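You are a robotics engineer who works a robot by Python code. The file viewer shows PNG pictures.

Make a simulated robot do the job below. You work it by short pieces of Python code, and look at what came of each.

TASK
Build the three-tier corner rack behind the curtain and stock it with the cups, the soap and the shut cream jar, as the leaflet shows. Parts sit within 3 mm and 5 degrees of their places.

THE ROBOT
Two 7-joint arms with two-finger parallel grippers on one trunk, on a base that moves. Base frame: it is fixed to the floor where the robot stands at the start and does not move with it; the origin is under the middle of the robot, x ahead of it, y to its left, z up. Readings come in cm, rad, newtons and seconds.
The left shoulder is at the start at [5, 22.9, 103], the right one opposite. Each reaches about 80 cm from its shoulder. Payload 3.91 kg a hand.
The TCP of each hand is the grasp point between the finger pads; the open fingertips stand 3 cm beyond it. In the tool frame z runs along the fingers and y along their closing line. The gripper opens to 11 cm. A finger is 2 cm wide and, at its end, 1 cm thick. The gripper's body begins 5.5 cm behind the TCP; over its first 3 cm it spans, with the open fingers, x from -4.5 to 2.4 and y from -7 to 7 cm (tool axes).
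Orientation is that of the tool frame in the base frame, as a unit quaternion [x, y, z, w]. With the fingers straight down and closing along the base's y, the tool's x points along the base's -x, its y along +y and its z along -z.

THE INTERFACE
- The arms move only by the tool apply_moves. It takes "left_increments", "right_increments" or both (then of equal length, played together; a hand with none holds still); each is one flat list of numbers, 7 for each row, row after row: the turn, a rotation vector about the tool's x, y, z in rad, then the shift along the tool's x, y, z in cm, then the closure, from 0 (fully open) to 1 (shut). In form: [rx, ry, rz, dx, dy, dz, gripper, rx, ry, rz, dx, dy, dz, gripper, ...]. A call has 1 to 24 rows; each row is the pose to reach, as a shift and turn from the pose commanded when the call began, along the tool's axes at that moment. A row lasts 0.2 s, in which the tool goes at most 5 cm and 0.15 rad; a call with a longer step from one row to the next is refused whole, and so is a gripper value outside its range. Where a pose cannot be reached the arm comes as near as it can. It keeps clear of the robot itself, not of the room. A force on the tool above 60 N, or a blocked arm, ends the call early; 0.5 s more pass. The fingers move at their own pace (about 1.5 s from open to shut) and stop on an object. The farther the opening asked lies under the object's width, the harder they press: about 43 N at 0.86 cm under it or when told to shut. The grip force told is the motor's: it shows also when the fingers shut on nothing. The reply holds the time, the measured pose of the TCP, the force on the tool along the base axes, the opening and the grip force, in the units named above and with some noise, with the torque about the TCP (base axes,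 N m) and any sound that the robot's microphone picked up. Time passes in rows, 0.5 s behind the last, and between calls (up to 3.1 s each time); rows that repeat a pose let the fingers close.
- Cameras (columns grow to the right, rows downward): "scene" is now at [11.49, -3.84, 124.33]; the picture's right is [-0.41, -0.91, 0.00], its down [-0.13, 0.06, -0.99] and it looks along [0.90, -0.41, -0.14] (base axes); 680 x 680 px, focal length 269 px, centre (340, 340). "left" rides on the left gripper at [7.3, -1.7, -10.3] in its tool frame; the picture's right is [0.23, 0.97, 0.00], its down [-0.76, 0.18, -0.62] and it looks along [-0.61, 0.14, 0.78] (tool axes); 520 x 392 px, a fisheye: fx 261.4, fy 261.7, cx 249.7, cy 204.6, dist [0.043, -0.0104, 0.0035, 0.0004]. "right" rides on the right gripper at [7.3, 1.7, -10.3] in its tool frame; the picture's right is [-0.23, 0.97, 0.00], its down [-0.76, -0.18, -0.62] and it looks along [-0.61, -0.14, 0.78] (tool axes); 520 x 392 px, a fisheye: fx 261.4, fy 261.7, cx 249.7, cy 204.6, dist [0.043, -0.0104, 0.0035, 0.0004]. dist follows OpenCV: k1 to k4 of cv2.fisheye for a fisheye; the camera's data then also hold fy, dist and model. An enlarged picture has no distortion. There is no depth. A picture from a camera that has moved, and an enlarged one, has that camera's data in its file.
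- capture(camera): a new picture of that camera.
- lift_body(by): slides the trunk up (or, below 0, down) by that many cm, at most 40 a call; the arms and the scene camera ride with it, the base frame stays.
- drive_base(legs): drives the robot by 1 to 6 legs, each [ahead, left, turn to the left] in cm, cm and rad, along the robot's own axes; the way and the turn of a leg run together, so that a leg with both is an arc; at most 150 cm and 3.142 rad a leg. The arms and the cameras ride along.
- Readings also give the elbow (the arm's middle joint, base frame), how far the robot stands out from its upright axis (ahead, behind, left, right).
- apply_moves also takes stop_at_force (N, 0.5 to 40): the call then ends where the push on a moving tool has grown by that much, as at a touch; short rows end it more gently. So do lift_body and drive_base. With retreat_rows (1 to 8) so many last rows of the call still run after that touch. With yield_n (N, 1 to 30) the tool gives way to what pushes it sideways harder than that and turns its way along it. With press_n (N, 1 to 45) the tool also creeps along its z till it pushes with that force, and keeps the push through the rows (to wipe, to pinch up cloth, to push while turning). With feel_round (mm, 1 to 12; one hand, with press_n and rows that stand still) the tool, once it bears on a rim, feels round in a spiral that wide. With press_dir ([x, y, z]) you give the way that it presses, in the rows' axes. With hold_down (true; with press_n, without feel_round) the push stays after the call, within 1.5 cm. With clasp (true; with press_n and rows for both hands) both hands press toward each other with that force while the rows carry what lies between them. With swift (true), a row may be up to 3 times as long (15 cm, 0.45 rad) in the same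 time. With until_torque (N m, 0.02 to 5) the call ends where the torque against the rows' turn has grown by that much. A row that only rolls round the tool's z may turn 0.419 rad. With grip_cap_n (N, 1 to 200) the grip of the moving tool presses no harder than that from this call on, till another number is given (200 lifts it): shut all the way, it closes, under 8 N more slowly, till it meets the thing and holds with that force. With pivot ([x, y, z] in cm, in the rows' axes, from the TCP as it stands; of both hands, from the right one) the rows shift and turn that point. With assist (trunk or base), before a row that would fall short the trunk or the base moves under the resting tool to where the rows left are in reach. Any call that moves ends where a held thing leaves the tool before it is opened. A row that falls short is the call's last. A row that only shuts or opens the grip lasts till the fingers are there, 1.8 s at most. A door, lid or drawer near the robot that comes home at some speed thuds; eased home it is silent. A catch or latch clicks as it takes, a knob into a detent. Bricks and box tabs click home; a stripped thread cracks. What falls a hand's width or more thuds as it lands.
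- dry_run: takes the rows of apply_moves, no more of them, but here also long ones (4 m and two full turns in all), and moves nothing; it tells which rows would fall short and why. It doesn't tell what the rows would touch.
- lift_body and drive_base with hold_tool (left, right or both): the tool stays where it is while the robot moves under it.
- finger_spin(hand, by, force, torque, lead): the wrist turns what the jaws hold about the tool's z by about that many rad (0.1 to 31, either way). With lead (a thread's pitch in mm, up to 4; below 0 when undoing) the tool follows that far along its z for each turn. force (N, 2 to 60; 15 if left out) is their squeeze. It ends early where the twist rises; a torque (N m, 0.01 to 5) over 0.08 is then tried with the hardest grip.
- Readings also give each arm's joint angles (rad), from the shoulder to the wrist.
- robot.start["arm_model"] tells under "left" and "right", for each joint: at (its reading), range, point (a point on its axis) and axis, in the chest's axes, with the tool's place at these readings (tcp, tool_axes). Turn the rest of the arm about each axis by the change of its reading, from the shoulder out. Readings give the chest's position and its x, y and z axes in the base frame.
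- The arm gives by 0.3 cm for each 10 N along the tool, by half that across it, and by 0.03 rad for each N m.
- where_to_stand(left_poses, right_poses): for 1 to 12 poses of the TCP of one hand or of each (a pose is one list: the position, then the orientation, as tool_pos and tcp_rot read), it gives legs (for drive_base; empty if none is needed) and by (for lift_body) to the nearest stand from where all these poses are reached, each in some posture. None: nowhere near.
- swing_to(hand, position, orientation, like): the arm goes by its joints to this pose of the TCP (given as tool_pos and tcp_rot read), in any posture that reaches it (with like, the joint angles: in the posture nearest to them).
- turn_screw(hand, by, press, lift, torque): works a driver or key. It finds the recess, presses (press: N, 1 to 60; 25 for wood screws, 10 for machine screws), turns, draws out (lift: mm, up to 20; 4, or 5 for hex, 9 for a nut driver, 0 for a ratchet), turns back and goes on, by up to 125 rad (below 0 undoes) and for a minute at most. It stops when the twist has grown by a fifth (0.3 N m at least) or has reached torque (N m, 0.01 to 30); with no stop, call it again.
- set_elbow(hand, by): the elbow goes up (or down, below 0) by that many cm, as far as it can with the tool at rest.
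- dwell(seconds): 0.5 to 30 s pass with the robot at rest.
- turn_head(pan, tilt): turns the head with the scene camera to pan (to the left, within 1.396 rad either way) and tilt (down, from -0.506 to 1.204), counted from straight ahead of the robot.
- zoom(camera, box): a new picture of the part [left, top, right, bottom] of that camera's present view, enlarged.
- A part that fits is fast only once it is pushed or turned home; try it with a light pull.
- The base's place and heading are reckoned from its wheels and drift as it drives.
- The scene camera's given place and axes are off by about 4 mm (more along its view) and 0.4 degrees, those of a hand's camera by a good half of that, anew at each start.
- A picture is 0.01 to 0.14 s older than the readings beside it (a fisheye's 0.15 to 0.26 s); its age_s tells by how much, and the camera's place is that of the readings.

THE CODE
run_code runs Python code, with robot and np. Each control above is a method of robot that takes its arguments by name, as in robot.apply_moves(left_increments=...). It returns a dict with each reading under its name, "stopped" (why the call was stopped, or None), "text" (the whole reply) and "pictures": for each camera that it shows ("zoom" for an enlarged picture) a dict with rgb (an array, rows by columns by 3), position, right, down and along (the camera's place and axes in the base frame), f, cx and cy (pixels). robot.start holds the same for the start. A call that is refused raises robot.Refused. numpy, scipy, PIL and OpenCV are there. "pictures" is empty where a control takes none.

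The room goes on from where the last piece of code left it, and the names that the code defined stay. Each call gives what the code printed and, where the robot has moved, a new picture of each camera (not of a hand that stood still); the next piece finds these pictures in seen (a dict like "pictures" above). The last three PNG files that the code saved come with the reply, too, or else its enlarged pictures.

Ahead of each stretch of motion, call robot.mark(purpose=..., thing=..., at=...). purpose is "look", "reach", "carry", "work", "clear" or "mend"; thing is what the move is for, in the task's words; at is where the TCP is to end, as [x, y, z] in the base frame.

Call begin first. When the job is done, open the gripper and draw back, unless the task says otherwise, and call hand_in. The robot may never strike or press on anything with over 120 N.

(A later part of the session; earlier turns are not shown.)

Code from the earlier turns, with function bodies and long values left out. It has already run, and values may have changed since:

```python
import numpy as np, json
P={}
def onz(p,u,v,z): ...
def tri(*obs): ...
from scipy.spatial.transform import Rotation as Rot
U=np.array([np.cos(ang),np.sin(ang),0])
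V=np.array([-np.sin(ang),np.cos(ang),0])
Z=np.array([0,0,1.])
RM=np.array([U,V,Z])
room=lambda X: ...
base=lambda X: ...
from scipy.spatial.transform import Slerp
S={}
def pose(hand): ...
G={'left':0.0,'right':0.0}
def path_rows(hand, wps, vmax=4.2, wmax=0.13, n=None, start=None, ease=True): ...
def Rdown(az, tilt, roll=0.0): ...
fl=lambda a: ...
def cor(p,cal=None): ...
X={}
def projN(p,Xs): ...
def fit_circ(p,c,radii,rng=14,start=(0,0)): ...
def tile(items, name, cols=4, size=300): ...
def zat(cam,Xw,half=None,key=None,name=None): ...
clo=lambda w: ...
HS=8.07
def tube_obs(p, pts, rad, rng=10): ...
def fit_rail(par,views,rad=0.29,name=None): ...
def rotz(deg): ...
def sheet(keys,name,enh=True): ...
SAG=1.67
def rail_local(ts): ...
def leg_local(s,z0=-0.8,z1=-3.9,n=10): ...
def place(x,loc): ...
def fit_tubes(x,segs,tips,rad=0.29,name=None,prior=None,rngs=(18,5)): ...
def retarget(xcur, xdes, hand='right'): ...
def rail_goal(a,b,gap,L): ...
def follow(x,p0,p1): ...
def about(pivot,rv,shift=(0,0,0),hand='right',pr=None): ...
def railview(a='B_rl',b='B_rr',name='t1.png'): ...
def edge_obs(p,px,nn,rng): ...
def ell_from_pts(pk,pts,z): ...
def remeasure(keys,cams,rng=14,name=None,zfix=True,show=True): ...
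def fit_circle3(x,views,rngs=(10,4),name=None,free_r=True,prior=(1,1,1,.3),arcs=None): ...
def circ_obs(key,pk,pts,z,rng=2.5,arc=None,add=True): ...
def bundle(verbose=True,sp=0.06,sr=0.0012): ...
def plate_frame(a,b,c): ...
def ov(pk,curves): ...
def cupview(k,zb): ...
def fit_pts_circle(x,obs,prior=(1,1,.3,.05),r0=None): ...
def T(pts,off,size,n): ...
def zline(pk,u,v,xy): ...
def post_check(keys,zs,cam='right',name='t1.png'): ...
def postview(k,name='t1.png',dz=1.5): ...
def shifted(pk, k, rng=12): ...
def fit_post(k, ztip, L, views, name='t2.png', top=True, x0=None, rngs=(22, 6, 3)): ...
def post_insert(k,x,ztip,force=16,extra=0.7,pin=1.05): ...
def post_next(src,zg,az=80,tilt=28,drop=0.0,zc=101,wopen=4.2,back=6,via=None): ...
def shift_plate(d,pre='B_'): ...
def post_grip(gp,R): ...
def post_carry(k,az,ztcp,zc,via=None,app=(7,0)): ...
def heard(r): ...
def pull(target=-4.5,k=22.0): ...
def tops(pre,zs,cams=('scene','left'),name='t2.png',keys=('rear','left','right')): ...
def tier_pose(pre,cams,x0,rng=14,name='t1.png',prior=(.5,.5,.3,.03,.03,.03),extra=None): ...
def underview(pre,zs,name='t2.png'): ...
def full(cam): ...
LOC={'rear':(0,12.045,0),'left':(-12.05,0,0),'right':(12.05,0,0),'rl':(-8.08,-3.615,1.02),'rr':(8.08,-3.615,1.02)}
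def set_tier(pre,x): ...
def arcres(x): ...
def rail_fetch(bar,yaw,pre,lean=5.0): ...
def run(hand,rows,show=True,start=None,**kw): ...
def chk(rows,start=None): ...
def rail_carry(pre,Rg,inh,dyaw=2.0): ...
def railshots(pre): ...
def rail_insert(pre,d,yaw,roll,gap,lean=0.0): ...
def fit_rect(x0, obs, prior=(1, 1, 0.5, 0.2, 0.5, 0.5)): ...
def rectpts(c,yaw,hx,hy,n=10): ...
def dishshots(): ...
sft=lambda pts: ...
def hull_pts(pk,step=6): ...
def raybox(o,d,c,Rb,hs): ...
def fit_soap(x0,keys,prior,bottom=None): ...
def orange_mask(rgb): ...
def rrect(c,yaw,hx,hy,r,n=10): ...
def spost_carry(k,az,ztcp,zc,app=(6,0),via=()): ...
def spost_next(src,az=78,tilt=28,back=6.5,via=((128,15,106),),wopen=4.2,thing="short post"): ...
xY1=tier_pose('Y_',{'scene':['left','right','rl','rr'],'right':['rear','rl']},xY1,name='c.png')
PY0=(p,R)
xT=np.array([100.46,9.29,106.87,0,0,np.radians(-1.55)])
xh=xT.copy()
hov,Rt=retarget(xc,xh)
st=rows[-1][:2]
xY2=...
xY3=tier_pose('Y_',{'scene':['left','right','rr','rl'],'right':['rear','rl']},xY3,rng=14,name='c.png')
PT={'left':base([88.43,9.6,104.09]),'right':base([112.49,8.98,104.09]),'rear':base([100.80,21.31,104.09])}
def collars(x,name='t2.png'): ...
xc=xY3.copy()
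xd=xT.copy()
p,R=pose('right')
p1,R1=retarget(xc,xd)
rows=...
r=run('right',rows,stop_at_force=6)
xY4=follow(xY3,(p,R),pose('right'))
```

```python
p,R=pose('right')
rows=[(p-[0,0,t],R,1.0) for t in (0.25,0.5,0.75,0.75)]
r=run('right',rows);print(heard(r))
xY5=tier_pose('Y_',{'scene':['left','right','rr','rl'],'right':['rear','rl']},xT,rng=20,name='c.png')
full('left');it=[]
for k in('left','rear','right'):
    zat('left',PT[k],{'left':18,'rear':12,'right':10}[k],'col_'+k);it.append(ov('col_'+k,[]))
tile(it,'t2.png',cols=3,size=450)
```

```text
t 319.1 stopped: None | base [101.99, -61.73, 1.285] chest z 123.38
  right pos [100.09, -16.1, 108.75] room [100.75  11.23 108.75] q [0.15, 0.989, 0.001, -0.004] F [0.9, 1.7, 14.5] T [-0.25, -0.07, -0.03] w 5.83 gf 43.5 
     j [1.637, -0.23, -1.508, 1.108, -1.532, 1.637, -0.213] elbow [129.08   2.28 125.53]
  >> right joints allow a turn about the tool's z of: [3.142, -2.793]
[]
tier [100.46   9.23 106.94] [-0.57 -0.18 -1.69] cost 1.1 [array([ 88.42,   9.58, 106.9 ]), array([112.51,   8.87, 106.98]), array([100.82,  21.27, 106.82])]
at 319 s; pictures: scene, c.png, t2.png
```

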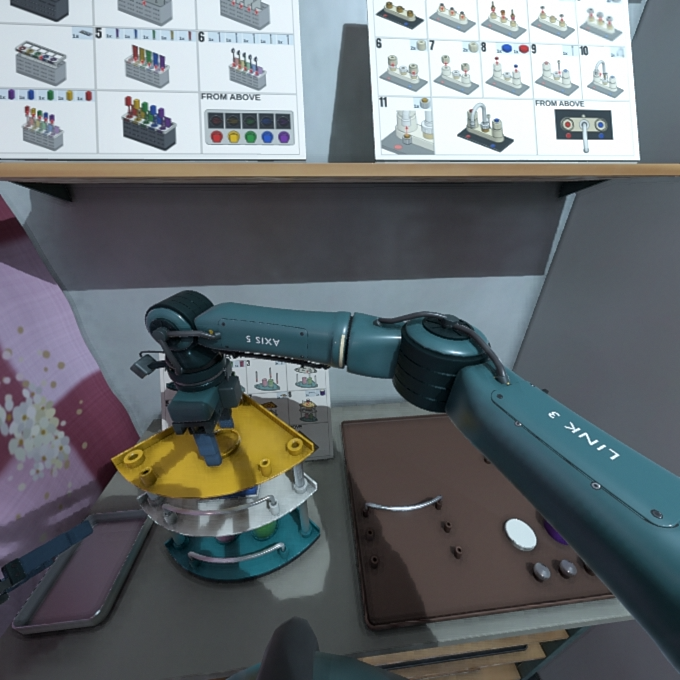

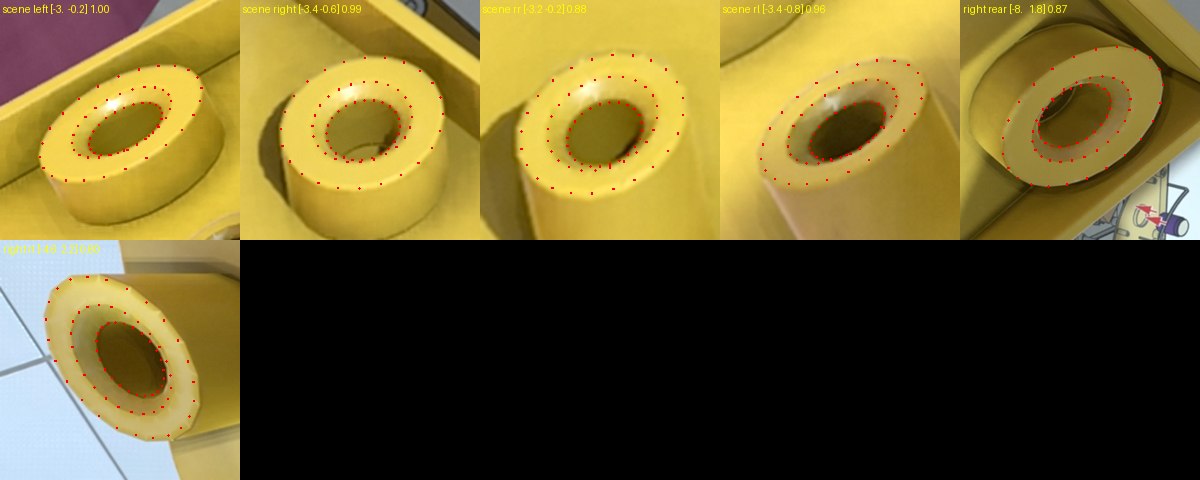

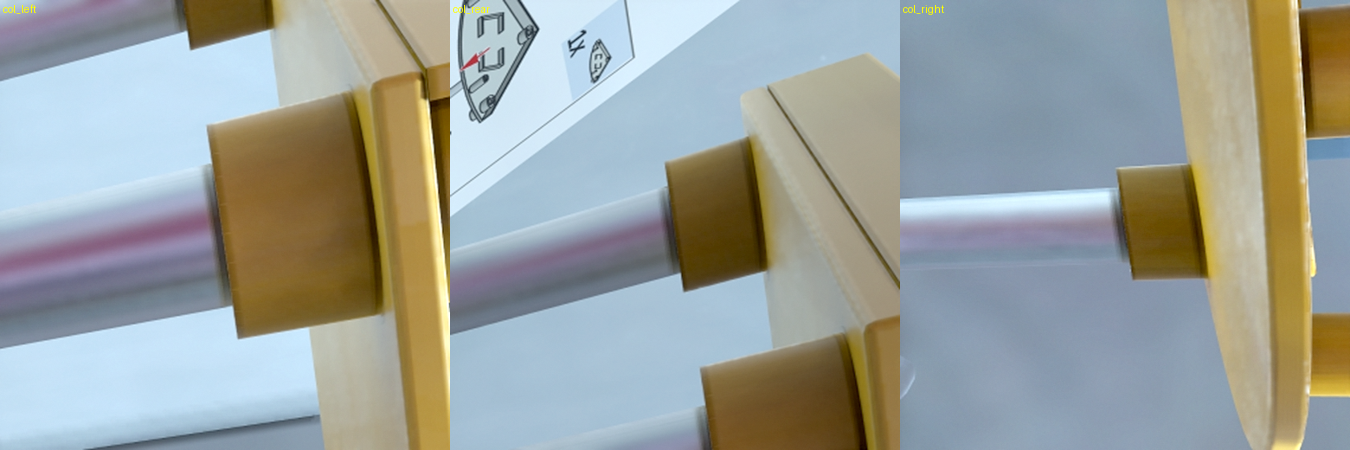

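```python
print(SAG)
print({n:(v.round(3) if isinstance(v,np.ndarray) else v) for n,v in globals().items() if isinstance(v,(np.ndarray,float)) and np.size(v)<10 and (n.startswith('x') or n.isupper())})
```

```text
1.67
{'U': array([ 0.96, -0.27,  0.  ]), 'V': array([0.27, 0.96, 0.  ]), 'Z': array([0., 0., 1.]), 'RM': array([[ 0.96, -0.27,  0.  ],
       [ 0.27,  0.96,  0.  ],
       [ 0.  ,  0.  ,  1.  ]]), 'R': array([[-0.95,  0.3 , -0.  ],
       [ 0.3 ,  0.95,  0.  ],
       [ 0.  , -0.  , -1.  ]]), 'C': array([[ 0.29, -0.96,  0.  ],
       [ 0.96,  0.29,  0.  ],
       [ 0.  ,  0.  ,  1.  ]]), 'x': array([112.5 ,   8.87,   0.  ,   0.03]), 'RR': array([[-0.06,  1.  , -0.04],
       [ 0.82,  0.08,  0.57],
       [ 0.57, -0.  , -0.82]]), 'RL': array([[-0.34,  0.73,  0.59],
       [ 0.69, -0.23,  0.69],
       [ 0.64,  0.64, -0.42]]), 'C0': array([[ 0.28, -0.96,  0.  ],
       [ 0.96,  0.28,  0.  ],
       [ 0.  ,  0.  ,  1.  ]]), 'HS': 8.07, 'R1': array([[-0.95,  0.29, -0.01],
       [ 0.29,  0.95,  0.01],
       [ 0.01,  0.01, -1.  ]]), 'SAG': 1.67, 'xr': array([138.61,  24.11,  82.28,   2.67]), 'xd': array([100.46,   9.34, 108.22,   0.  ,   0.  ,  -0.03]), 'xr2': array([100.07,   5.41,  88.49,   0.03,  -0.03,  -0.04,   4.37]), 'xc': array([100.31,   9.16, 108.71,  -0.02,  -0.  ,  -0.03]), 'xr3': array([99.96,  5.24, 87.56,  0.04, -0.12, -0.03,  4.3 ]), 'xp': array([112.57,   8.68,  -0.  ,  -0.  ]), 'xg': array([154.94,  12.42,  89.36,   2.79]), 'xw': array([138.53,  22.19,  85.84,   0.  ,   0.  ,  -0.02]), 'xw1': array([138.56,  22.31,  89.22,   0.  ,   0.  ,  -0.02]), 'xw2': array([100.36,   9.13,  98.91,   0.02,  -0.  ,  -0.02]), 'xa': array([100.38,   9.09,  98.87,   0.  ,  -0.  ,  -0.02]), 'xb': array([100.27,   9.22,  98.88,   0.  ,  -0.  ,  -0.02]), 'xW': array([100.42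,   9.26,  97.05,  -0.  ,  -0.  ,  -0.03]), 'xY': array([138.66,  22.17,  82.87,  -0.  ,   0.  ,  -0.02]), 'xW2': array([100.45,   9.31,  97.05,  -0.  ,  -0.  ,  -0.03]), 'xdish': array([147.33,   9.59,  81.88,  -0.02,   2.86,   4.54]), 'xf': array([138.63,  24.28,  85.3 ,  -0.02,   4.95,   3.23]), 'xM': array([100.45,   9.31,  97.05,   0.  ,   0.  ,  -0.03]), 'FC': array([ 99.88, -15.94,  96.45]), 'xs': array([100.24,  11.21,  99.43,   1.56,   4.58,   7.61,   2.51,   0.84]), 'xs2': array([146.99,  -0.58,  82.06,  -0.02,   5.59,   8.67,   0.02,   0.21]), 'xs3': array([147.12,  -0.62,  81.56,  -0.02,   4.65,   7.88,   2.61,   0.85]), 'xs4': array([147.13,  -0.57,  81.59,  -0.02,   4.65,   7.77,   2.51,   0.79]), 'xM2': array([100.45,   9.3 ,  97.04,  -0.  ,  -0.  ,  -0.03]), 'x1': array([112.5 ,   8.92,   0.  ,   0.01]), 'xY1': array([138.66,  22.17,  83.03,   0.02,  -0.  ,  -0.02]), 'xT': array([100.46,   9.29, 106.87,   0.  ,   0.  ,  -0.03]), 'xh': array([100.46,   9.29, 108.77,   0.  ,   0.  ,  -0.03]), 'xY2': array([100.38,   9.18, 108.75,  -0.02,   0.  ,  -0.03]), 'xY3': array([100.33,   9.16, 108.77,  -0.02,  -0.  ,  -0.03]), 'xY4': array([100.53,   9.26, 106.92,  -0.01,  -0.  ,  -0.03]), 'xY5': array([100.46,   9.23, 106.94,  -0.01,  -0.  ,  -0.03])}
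at 319 s; pictures: none, as the robot has not moved
```

```python
p,R=pose('right');F=np.array(S['right_force'])
robot.mark(purpose="clear", thing="yellow tier", at=fl(p+[0,0,4]))
p1=p+np.array([F[0]/45,F[1]/45,(F[2]+0.6)/20.7])
rows=[(p1,R,1.0),(p1,R,1.0),(p1,R,clo(7.0))];G['right']=clo(7.0)
b=p+[0,0,3.6]
rows+=path_rows('right',[(b,R,clo(7.0))],vmax=2.2,ease=False,start=(p1,R));n0=len(rows)
yawr=-1.0;Rg=Rot.from_rotvec(np.radians(5)*U).as_matrix()@Rdown(180+yawr,0);gp=base([133.35,9.5,84.8])-1.47*Rg[:,2]
rows+=path_rows('right',[(b+5*U+[0,0,1.2],R,clo(6.5)),(base([124,10,111]),R,clo(5)),(gp-13*Rg[:,2],Rg,clo(3.4)),(gp-6*Rg[:,2],Rg,clo(3.2))],start=rows[-1][:2]);rows+=[rows[-1]]*2
if chk(rows):
    r=run('right',rows[:n0+1],show=False)
    robot.mark(purpose="reach", thing="rail", at=fl(gp));run('right',rows[n0+1:],start=rows[n0][:2])
    full('right');full('scene');zat('right',base([130,10,84.8]),86,'zr3a');zat('scene',base([133.3,10.3,84.5]),48,'zs3a')
    par=fit_rail([133.35,11.17,np.radians(-1),84.7,1.67],[(P['zr3a'],-0.85,0.25),(P['zs3a'],-0.85,0.85)],name='a.png')
    xY6=tier_pose('Y_',{'scene':['left','right','rear','rr','rl']},xT,name='c.png',prior=(.5,.5,.05,.01,.01,.03))
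```

```text
20 every row is in reach
t 324.0 stopped: None | base [101.99, -61.73, 1.285] chest z 122.98
  right pos [130.79, -27.05, 91.54] room [133.26   8.89  91.54] q [0.146, 0.988, 0.046, 0.007] F [-0.4, 0.0, 0.1] T [0.0, 0.0, 0.03] w 3.31 gf 0.1 
     j [1.302, 0.819, -1.665, 1.962, -1.944, 1.342, -0.367] elbow [159.48  -6.3  117.  ]
  >> right joints allow a turn about the tool's z of: [3.491, -2.618]
rail [133.34  11.44] -0.5889270617598052 [84.25  1.88] rms px 1.0398183766153928
tier [100.37   9.36 106.87] [ 0.    0.03 -1.53] cost 0.1 [array([ 88.32,   9.68, 106.88]), array([112.42,   9.04, 106.87]), array([100.69,  21.4 , 106.87])]
at 324 s; pictures: scene, right, a.png, c.png
```

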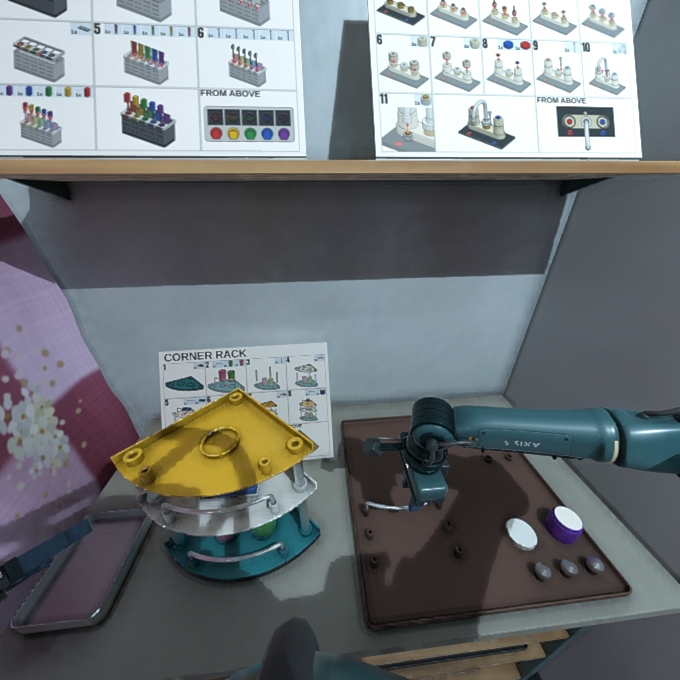

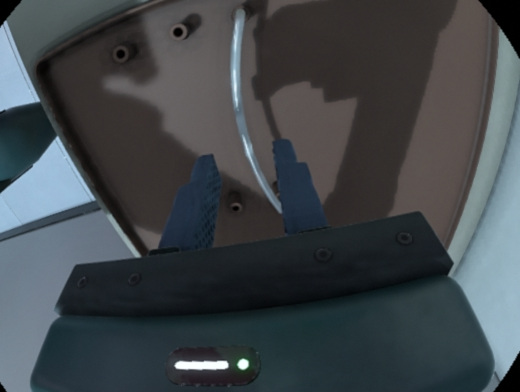

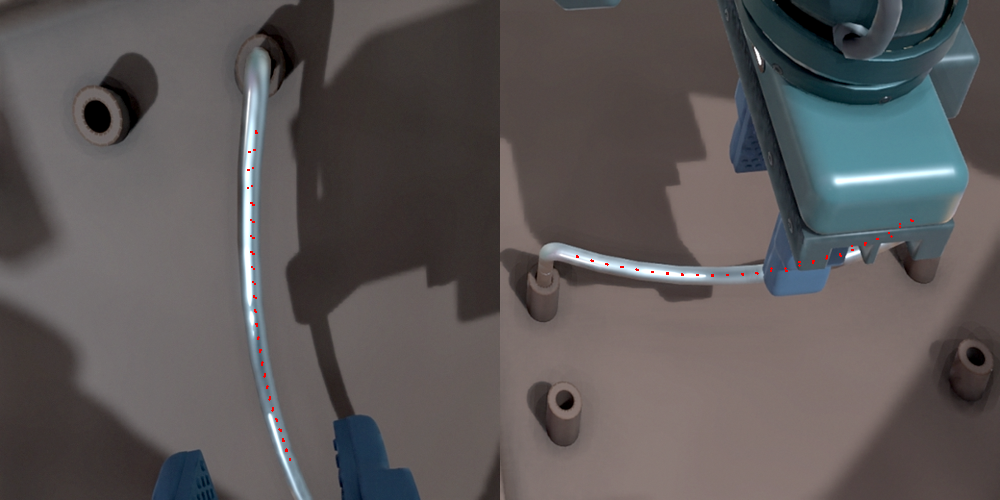

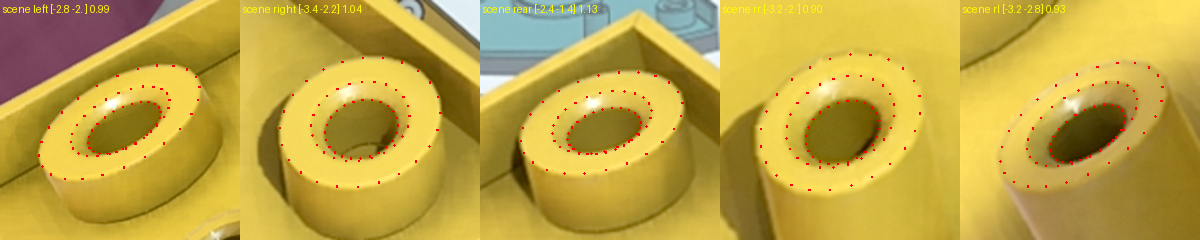

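```python
x0=[133.35,11.25,84.6,np.radians(5),0,np.radians(-1)]
segs=[('zr3a',rail_local(np.linspace(-0.85,0.3,24))),('zs3a',rail_local(np.linspace(-0.85,0.1,20))),('zy_s',rail_local(np.linspace(-0.85,0.85,24))),('zs3a',leg_local(-1,-0.8,-1.6,5))]
xr3=fit_tubes(x0,segs,[],name='a.png',prior=[.1,1,1,.06,.02,.03],rngs=(12,5))
print(room(place(xr3,[0,-SAG,0])[0]),room(place(xr3,[-HS,0,-2.3])[0]),room(place(xr3,[HS,0,-2.3])[0]))
print(room(P['zg1']['S']['right_tool_pos']))
```

```text
pose [133.38  11.23  84.38] [ 6.52 -0.91 -1.62] [] sd [0.01 0.02 0.07] [2.12 0.56 0.22] cost 19.5
[133.34   9.57  84.19] [125.36  11.72  81.98] [141.49  11.25  82.21]
[133.15   4.79  86.56]
at 324 s; pictures: a.png
```

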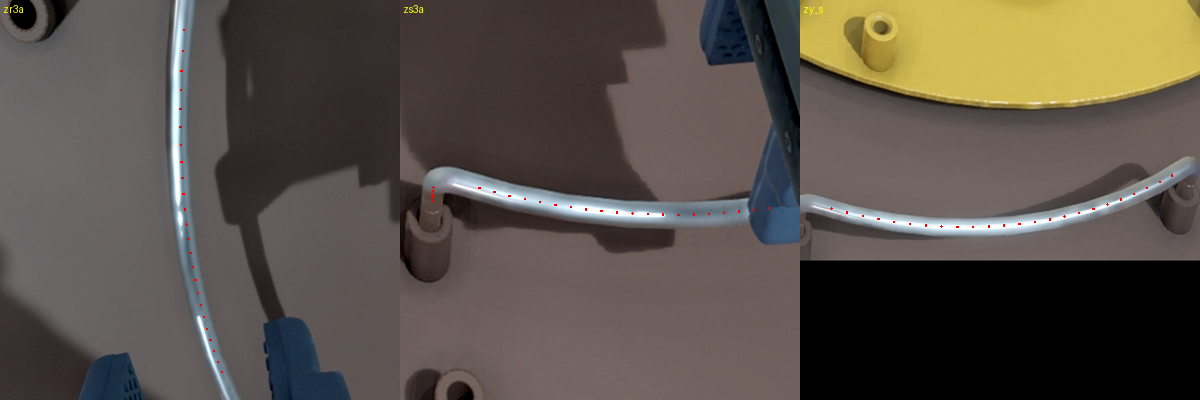

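```python
xYf=np.array([100.43,9.29,106.87,0,0,np.radians(-1.55)]);set_tier('T_',xYf)
gp,Rg=rail_fetch([133.35,9.48,84.95],-1.0,'T_');PR0=pose('right')
def rail_carry3(pre,Rg,inh,dyaw=2.0):
    p,R=pose('right');a,b=X[pre+'rl'],X[pre+'rr'];xd=rail_goal(a,b,1.1,4.45)
    Rt=Rdown(180+np.degrees(xd[5])+dyaw,0);hov=place(xd,[0,-SAG,inh])[0]
    robot.mark(purpose="carry", thing="rail", at=fl(hov-[0,0,3.2]))
    R1=rotz(1.6)@Rg;up=-Rg[:,2]
    rows=[(p+up*d,R1,1.0) for d in (0.3,1.2,2.6)]
    m1=base([131.5,6.5,room(hov)[2]-6])
    rows+=path_rows('right',[(m1,R1,1.0),(hov+[0,0,1.2]+23*U,Rt,1.0),(hov+[0,0,1.2]+4*U,Rt,1.0),(hov,Rt,1.0)],start=rows[-1][:2]);rows+=[rows[-1]]*2
    if chk(rows,(p,Rg)): run('right',rows,start=(p,Rg))
    return xd
if 0.3<S['right_gripper_width']<0.9:
    xd=rail_carry3('T_',Rg,1.6);railshots('T_')
```

```text
t 325.9 stopped: None | base [101.99, -61.72, 1.285] chest z 122.98
  right pos [131.13, -26.61, 86.51] room [133.47   9.4   86.51] q [0.135, 0.99, 0.044, 0.006] F [0.4, 1.5, 1.2] T [0.02, -0.02, 0.46] w 0.46 gf 42.9 
     j [1.213, 0.777, -1.703, 1.854, -2.019, 1.248, -0.412] elbow [158.55  -6.25 114.81]
  >> right joints allow a turn about the tool's z of: [4.014, -2.618]
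20 every row is in reach
t 330.1 stopped: None | base [101.99, -61.73, 1.285] chest z 123.02
  right pos [97.77, -23.18, 114.99] room [100.41   3.79 114.99] q [0.128, 0.992, -0.002, 0.0] F [0.7, 0.2, -0.6] T [-0.01, 0.01, 0.01] w 0.45 gf 42.6 
     j [1.785, -0.209, -1.442, 1.34, -1.381, 1.7, -0.026] elbow [130.02   1.77 129.49]
  >> right joints allow a turn about the tool's z of: [3.316, -2.967]
at 330 s; pictures: scene, right, t1.png
```

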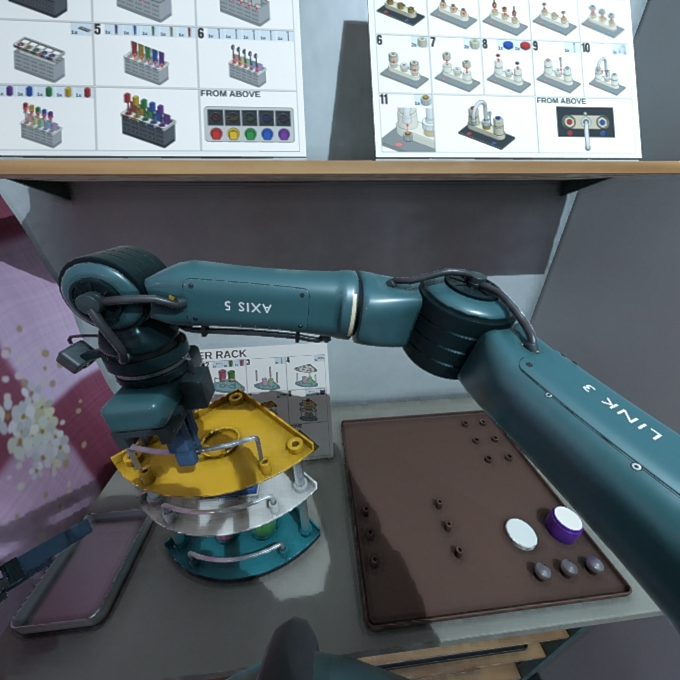

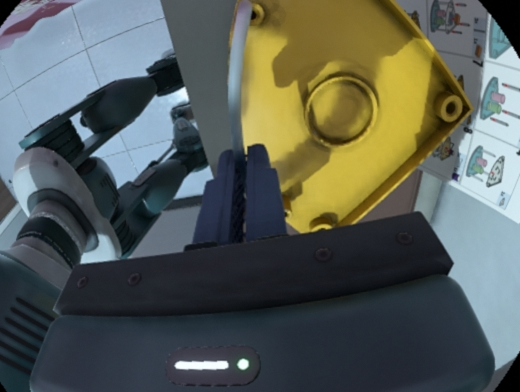

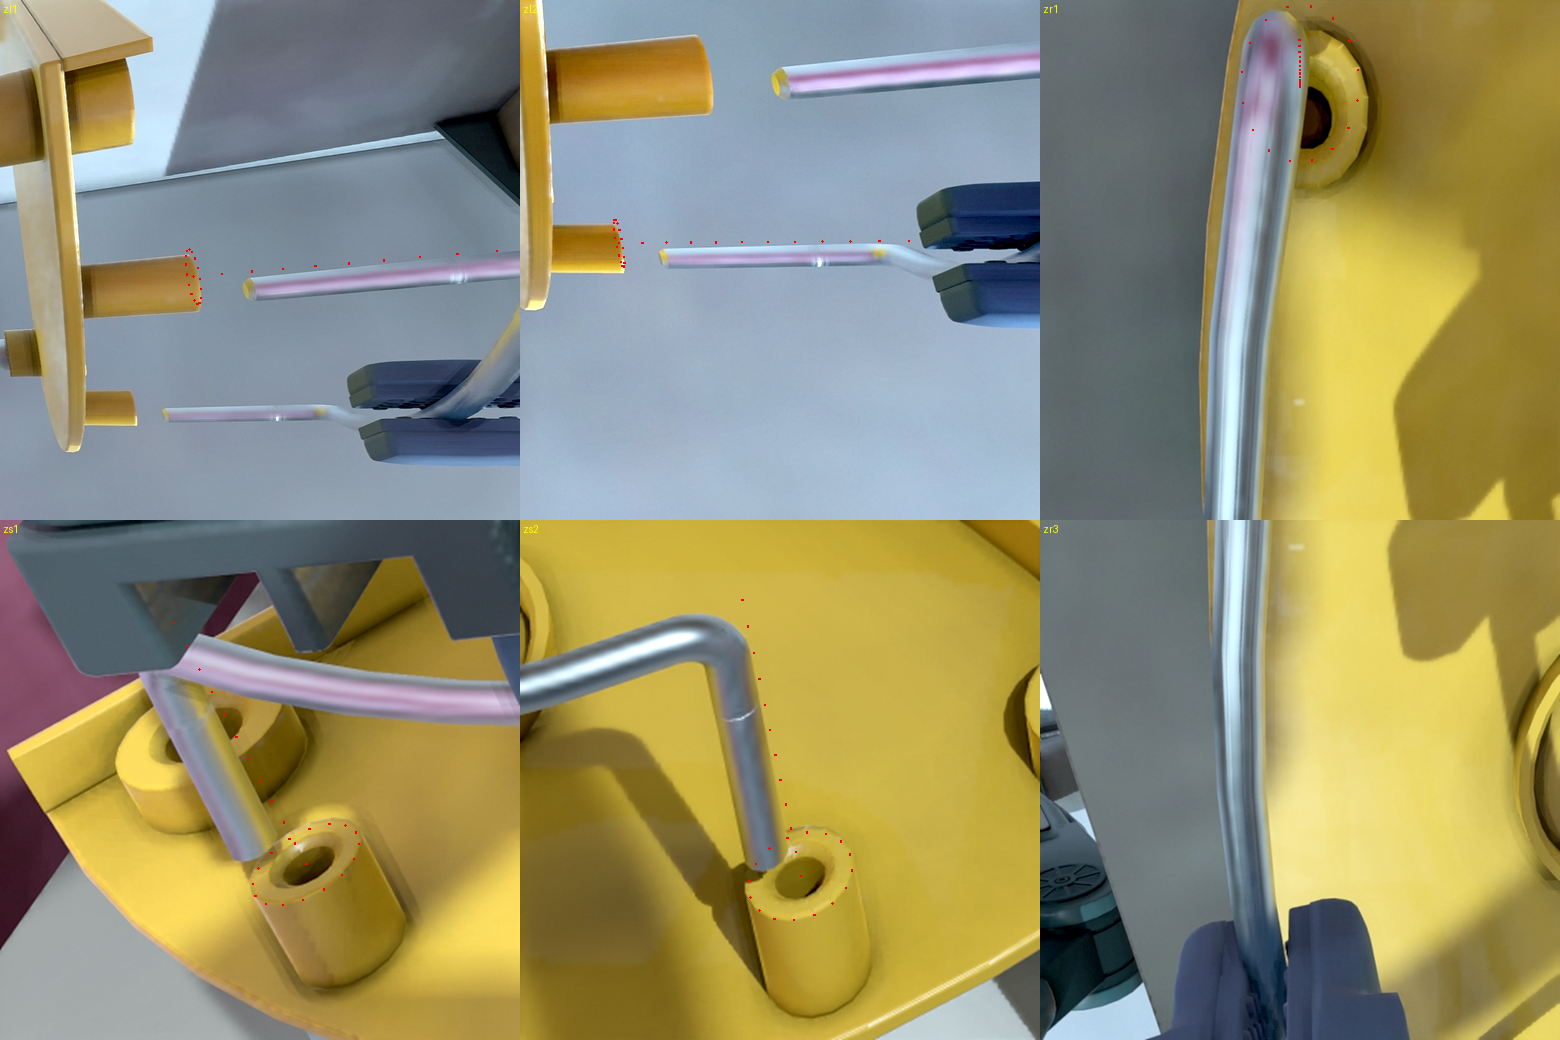

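```python
def lateral(pk,c,z0,z1,rad,rng,x0=(0,0)):
    # lateral offset (cm, across the view) of a vertical tube from the axis through c, at heights z0..z1; returns direction, offset at each height
    pc=cor(P[pk]);w=np.cross(Z,c-pc['position']);w/=np.linalg.norm(w);h=np.linspace(z0,z1,12);o0=base([x0[0],x0[1],0])@w
    pts=c+o0*w+np.outer(h,Z);out=[]
    for i,q,n in tube_obs(P[pk],pts,rad,rng):
        px=projN(pc,pts[i])[0];dw=projN(pc,pts[i]+0.1*w)[0]-px;out.append((h[i],o0+0.1*((q-px)@n)/(dw@n)))
    out=np.array(out);k,b=np.polyfit(*out.T,1);return room(w)[:2],b,k,np.median(out[:,1]),out
res_={}
for key,pks in(('T_rl',('zl1','zs1')),('T_rr',('zl2','zs2'))):
    c=X[key];A=[];B=[]
    for pk in pks:
        w,b,k_,m,o=lateral(pk,c,-1.7,-0.4,0.71,12);w,b2,k2,m2,o2=lateral(pk,c,1.2,3.2,0.29,16,x0=(-0.35,-0.3))
        print(key,pk,w.round(2),'socket',round(m,2),'leg@1',round(b2+k2,2),'lean',round(np.degrees(k2),1),o2[:,1].round(2))
        A.append(w);B.append(b2+k2*1.0-m)
    res_[key]=np.linalg.solve(A,B);print('  offset',res_[key].round(2))
print(np.round(Rot.from_matrix(pose('right')[1]@Rdown(180,0).T).as_rotvec()@RM.T*57.3,2))
```

```text
T_rl zl1 [-0.29  0.96] socket -0.18 leg@1 -0.4 lean -0.0 [-0.44 -0.38 -0.38 -0.37 -0.42 -0.42 -0.42 -0.41 -0.41 -0.4  -0.4  -0.4 ]
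T_rl zs1 [-0.74 -0.67] socket 0.0 leg@1 0.43 lean -1.3 [0.42 0.42 0.41 0.41 0.4  0.4  0.4  0.39 0.39 0.39 0.38 0.38]
  offset [-0.28 -0.32]
T_rr zl2 [-0.17  0.98] socket -0.17 leg@1 -0.47 lean 1.5 [-0.46 -0.46 -0.46 -0.45 -0.44 -0.44 -0.43 -0.43 -0.42 -0.42 -0.42 -0.41]
T_rr zs2 [-0.96 -0.29] socket 0.06 leg@1 0.38 lean -0.7 [0.38 0.38 0.38 0.38 0.37 0.37 0.37 0.36 0.36 0.36 0.36 0.35]
  offset [-0.24 -0.34]
[-0.23 -0.03  0.8 ]
at 330 s; pictures: none, as the robot has not moved
```

```python
def rail_insert(pre,d,yaw,roll,gap,lean=0.0,force=3.5):
    p,R=pose('right');mid=(X[pre+'rl']+X[pre+'rr'])/2+gap*Z
    p1,R1=about(mid,np.radians(yaw)*Z+np.radians(roll)*V+np.radians(lean)*U,base([d[0],d[1],0.3-gap]))
    rows=[((p+p1)/2,R1,1.0),(p1,R1,1.0),(p1,R1,1.0)]+[(p1-[0,0,t],R1,1.0) for t in np.r_[0.2,0.4,0.6,np.arange(0.9,2.2,0.3),2.3,2.45,2.6,2.75]]
    robot.mark(purpose="work", thing="rail", at=fl(p1-[0,0,2.45]));print('seat at',round(p1[2]-2.45,2),room(p1))
    return run('right',rows,stop_at_force=force)
r=rail_insert('T_',(0.26,0.36),0.05,-0.2,0.88,lean=0.7);railshots('T_')
```

```text
seat at 111.94 [100.65   4.08 114.39]
t 333.7 stopped: stopped in row 15 (right hand): the force on the tool changed by as much as was asked; the commanded pose now lies on the row's line, as far along as the tool got | base [101.99, -61.73, 1.285] chest z 123.02
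  right pos [97.96, -22.86, 111.93] room [100.51   4.15 111.93] q [0.129, 0.992, 0.004, 0.003] F [0.1, 0.0, 0.4] T [-0.02, -0.02, 0.02] w 0.45 gf 43.3 
     j [1.74, -0.195, -1.491, 1.379, -1.426, 1.649, -0.016] elbow [130.74   1.94 128.34]
  >> right joints allow a turn about the tool's z of: [3.316, -2.967]
  >> stopped in row 15 (right hand): the force on the tool changed by as much as was asked; the commanded pose now lies on the row's line, as far along as the tool got
at 334 s; pictures: scene, right, t1.png
```

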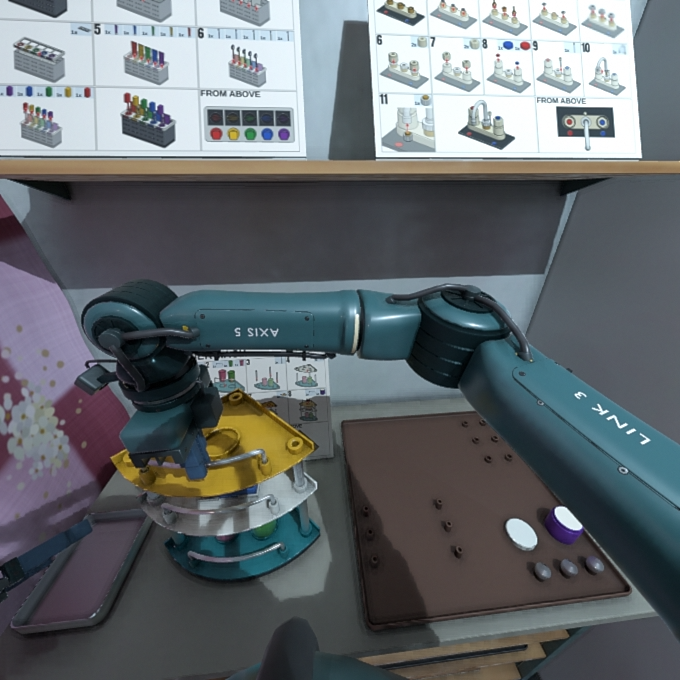

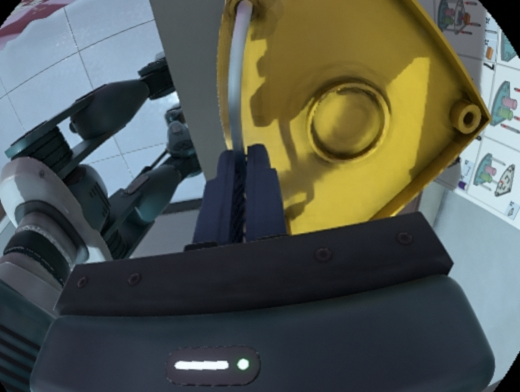

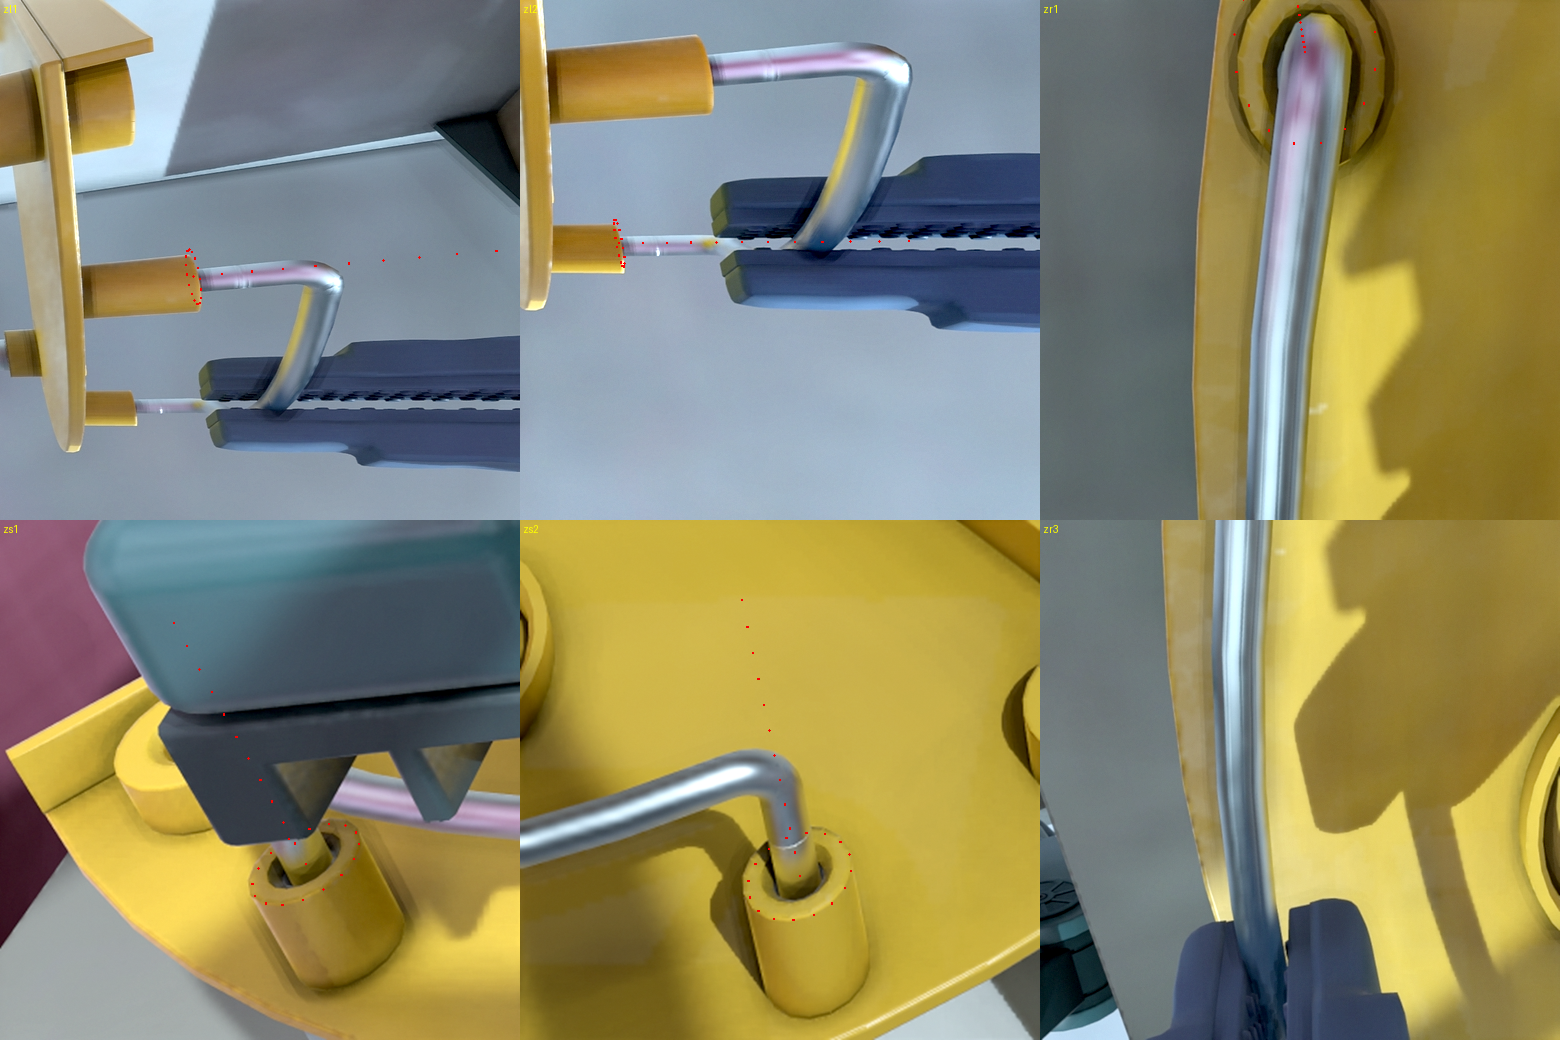

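```python
p,R=pose('right')
robot.mark(purpose="clear", thing="rail", at=fl(p+[0,0,4]))
p1=p+[0,0,0.03]
rows=[(p1,R,clo(2.2))];G['right']=clo(2.2)
b=p+[0,0,3.3]
rows+=path_rows('right',[(b,R,clo(2.4))],vmax=2.0,ease=False,start=(p1,R));n0=len(rows)
Rj=Rdown(135,0);gj=base([163.89,3.78,84.7]);sl=Slerp([0,1],Rot.from_matrix([R,Rj]))
rows+=path_rows('right',[(b+5*U+[0,0,1.0],R,clo(3)),(base([124,4,114]),sl(0.3).as_matrix(),clo(4.5)),(gj+[0,0,13]-5*U,Rj,clo(6.8)),(gj+[0,0,6.5],Rj,clo(6.8))],start=rows[-1][:2]);rows+=[rows[-1]]*2
if chk(rows):
    r=run('right',rows[:n0+1],show=False)
    robot.mark(purpose="reach", thing="cream jar", at=fl(gj));run('right',rows[n0+1:],start=rows[n0][:2])
    full('right');full('scene');full('left')
    zat('right',base([163.89,3.78,83.5]),80,'zj_r');zat('right',X['lid'],70,'zl_r');zat('right',base([158.5,-2,82.5]),80,'zk_r3');zat('scene',base([159,1,82]),56,'zk_s3')
    sheet(['zj_r','zl_r','zk_r3'],'a.png')
```

```text
24 every row is in reach
t 339.4 stopped: None | base [101.99, -61.73, 1.285] chest z 123.08
  right pos [158.79, -39.99, 90.99] room [163.7    3.9   90.99] q [0.503, 0.864, 0.002, 0.001] F [0.2, 0.3, 0.1] T [0.01, -0.02, -0.01] w 6.76 gf 0.1 
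     j [1.222, 1.477, -1.614, 1.717, -1.667, 1.189, -0.541] elbow [168.75 -23.81 121.65]
  >> right joints allow a turn about the tool's z of: [3.491, -2.443]
at 339 s; pictures: scene, right, a.png
```

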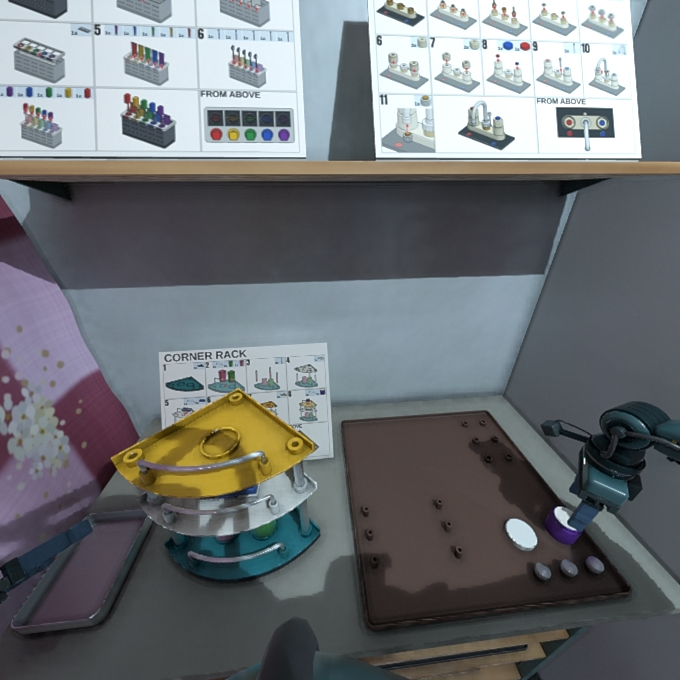

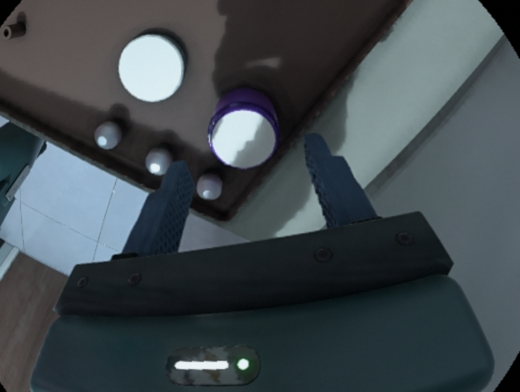

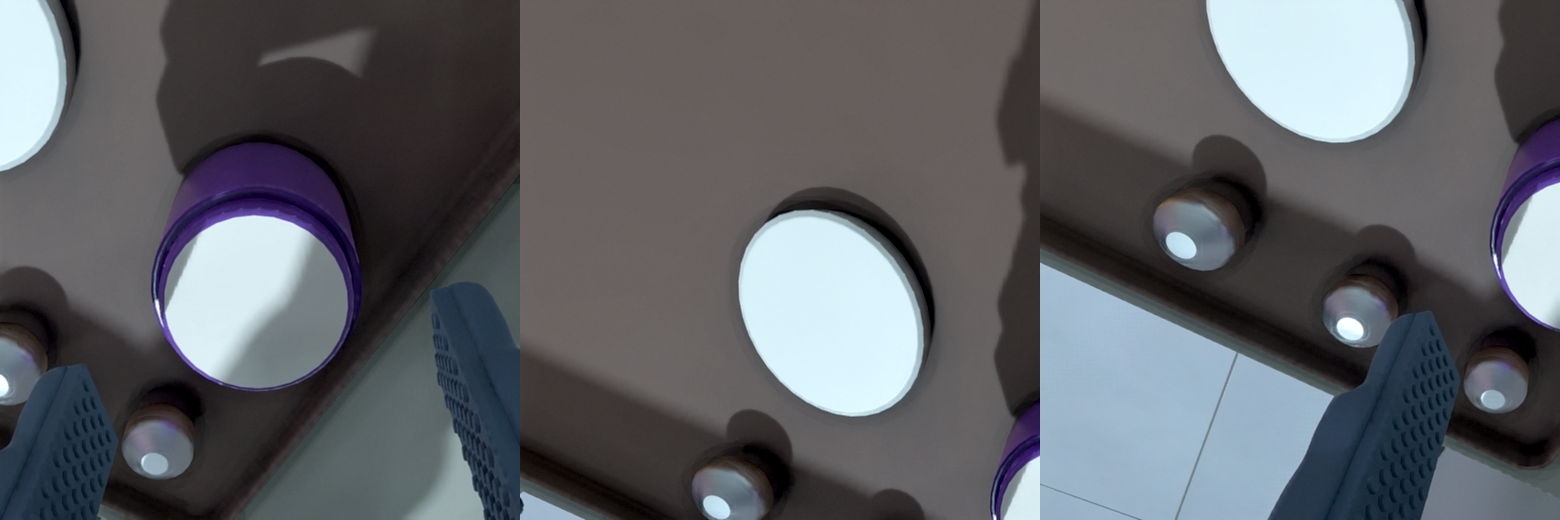

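```python
xj,it=fit_circle3([163.89,3.78,84.93,2.1],['zj_r','zk_s2'],rngs=(8,3));print('jar cream',xj)
xl,it2=fit_circle3([155.3,3.94,81.26,2.6],['zl_r','zk_s2'],rngs=(8,3));print('lid',xl)
tile(it+it2,'a.png',cols=4,size=400)
K={}
for k,(a,b) in {'K1':((1181-1040,245),(972-680+14,487)),'K2':((1350-1040,328),(1146-680,470)),'K3':((1492-1040,399),(1306-680,450))}.items():
    q,e=tri((cor(P['zk_r3']),*a),(cor(P['zk_s2']),*b));K[k]=q;print(k,room(q),e)
ks=[]
for k in K:
    zat('right',K[k]-1.0*Z,24,'k_r'+k);zat('scene',K[k]-1.0*Z,16,'k_s'+k);ks+=['k_r'+k,'k_s'+k]
tile([ov(k,[K[k[3:]]+np.outer(np.arange(-3,0.1,.5),Z)]) for k in ks],'b.png',cols=4,size=440)
```

```text
jar cream [163.89   3.68  84.9    2.16]
lid [155.25   3.79  81.34   2.66]
K1 [154.1   -2.68  83.28] [0.1, 0.1]
K2 [159.13  -2.82  83.16] [0.09, 0.09]
K3 [164.2   -2.94  83.17] [0.09, 0.09]
at 339 s; pictures: a.png, b.png
```

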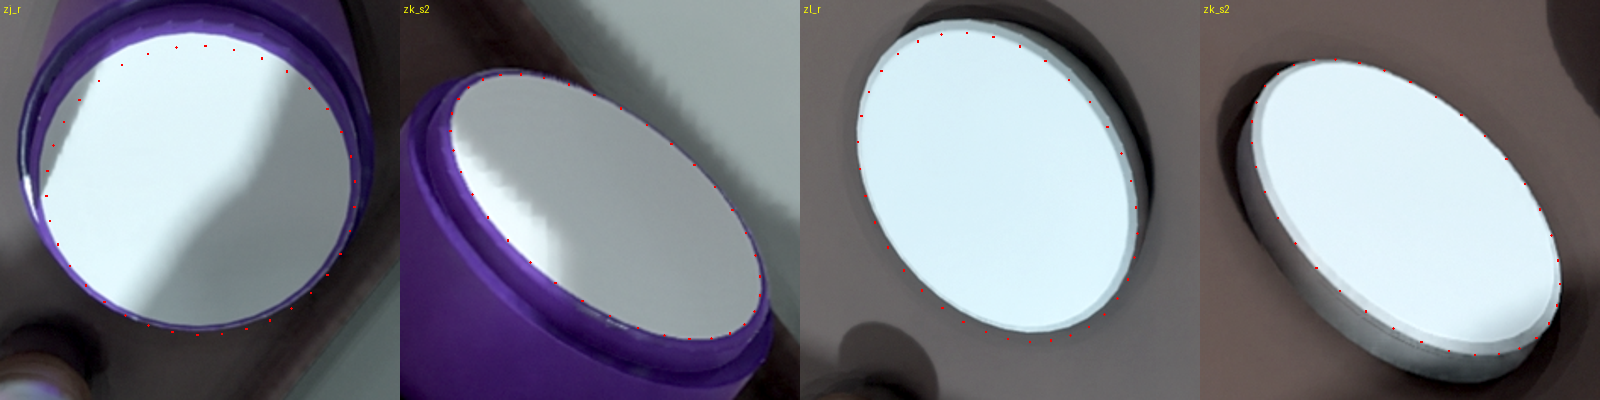

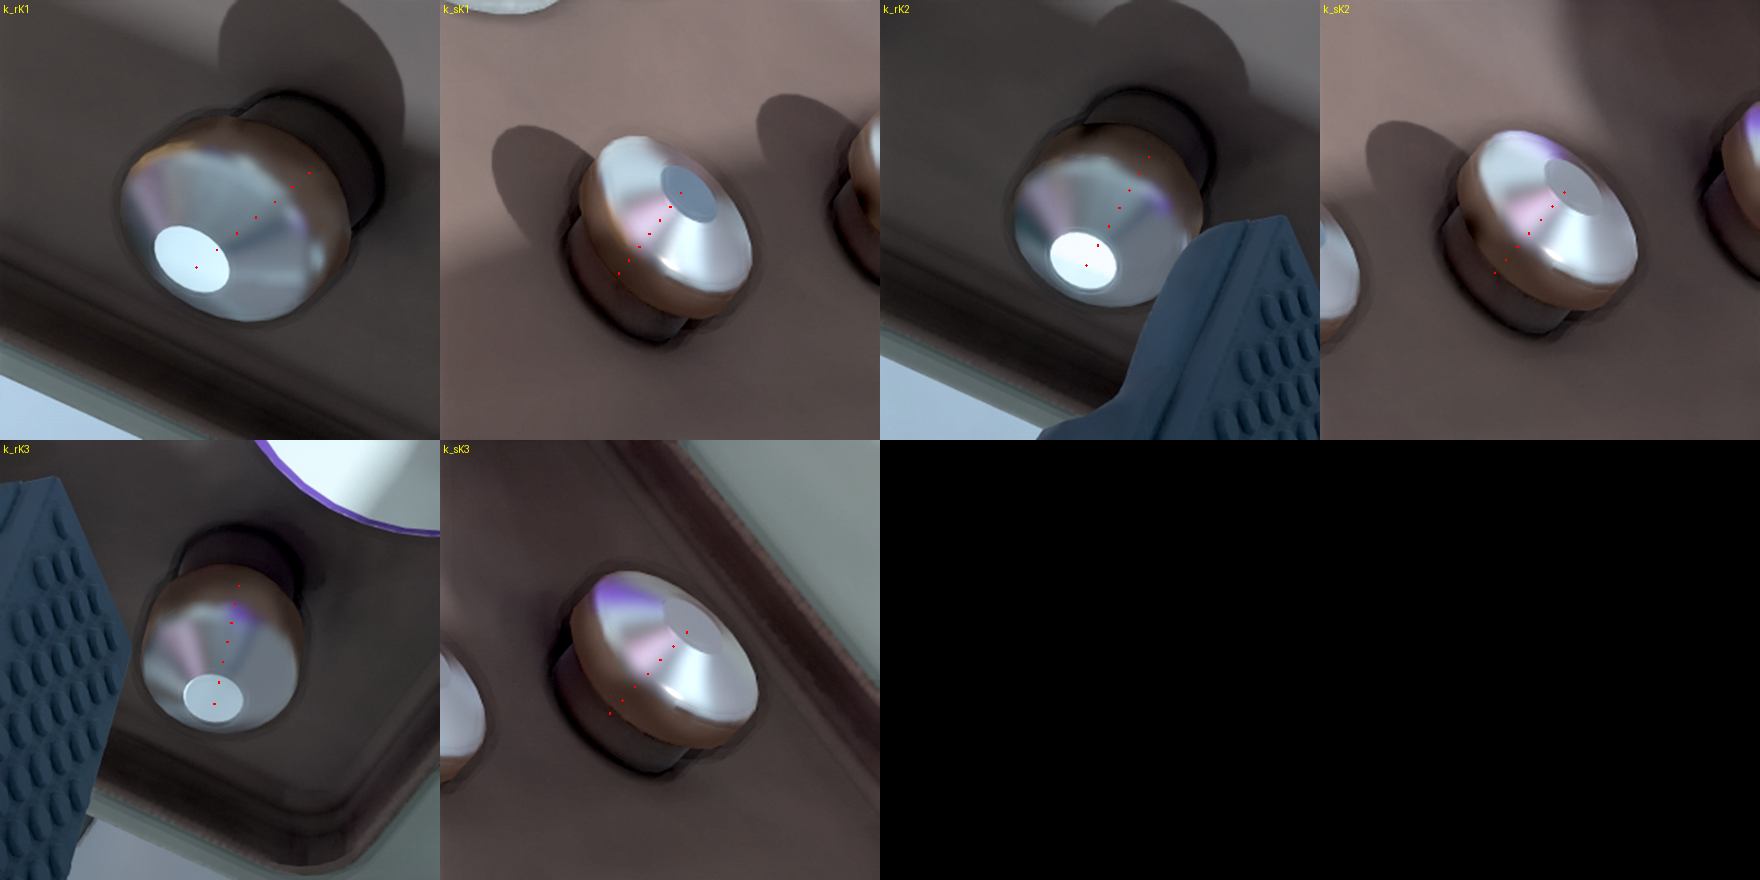

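```python
px,o,s,cv=fit_circ(P['zj_r'],base([163.89,3.7,84.9]),[2.19],rng=14);print('jar',room(onz(cor(P['zj_r']),*px,84.9)),s);it=[(P['zj_r'],px,130,[cv[0][::2]],'jar')]
px,o,s,cv=fit_circ(P['zl_r'],base([155.25,3.8,81.2]),[2.68],rng=14);print('lid',room(onz(cor(P['zl_r']),*px,81.2)),s);it+=[(P['zl_r'],px,130,[cv[0][::2]],'lid')]
for k in K:
    ob=[]
    for pk in('k_r'+k,'k_s'+k):
        px,o,s,cv=fit_circ(P[pk],K[k],[0.4],rng=18);ob.append((cor(P[pk]),*px));it.append((P[pk],px,100,[cv[0][::3]],pk))
    q,e=tri(*ob);print(k,room(q),e,'right@83.2',room(onz(*ob[0],83.2)),'scene@83.2',room(onz(*ob[1],83.2)))
tile(it,'a.png',cols=4,size=300)
zat('left',base([96,5.5,104]),66,'zrk_l');zat('scene',base([100.5,9,106]),66,'zrk_s');sheet(['zrk_l','zrk_s'],'b.png')
xY7=tier_pose('T_',{'scene':['left','right','rear']},xYf,name='c.png',prior=(.5,.5,.05,.01,.01,.03))
```

```text
jar [163.73   3.78  84.9 ] 1.4208168228861426
lid [155.15   3.93  81.2 ] 1.6162586058542252
K1 [154.11  -2.66  83.32] [0.1, 0.1] right@83.2 [154.01  -2.67  83.2 ] scene@83.2 [154.27  -2.68  83.2 ]
K2 [159.15  -2.77  83.29] [0.1, 0.1] right@83.2 [159.07  -2.75  83.2 ] scene@83.2 [159.32  -2.78  83.2 ]
K3 [164.2   -2.87  83.27] [0.1, 0.1] right@83.2 [164.13  -2.85  83.2 ] scene@83.2 [164.36  -2.88  83.2 ]
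tier [100.36   9.35 106.87] [ 0.02 -0.01 -1.54] cost 0.0 [array([ 88.31,   9.68, 106.87]), array([112.4 ,   9.03, 106.87]), array([100.68,  21.4 , 106.87])]
at 339 s; pictures: a.png, b.png, c.png
```

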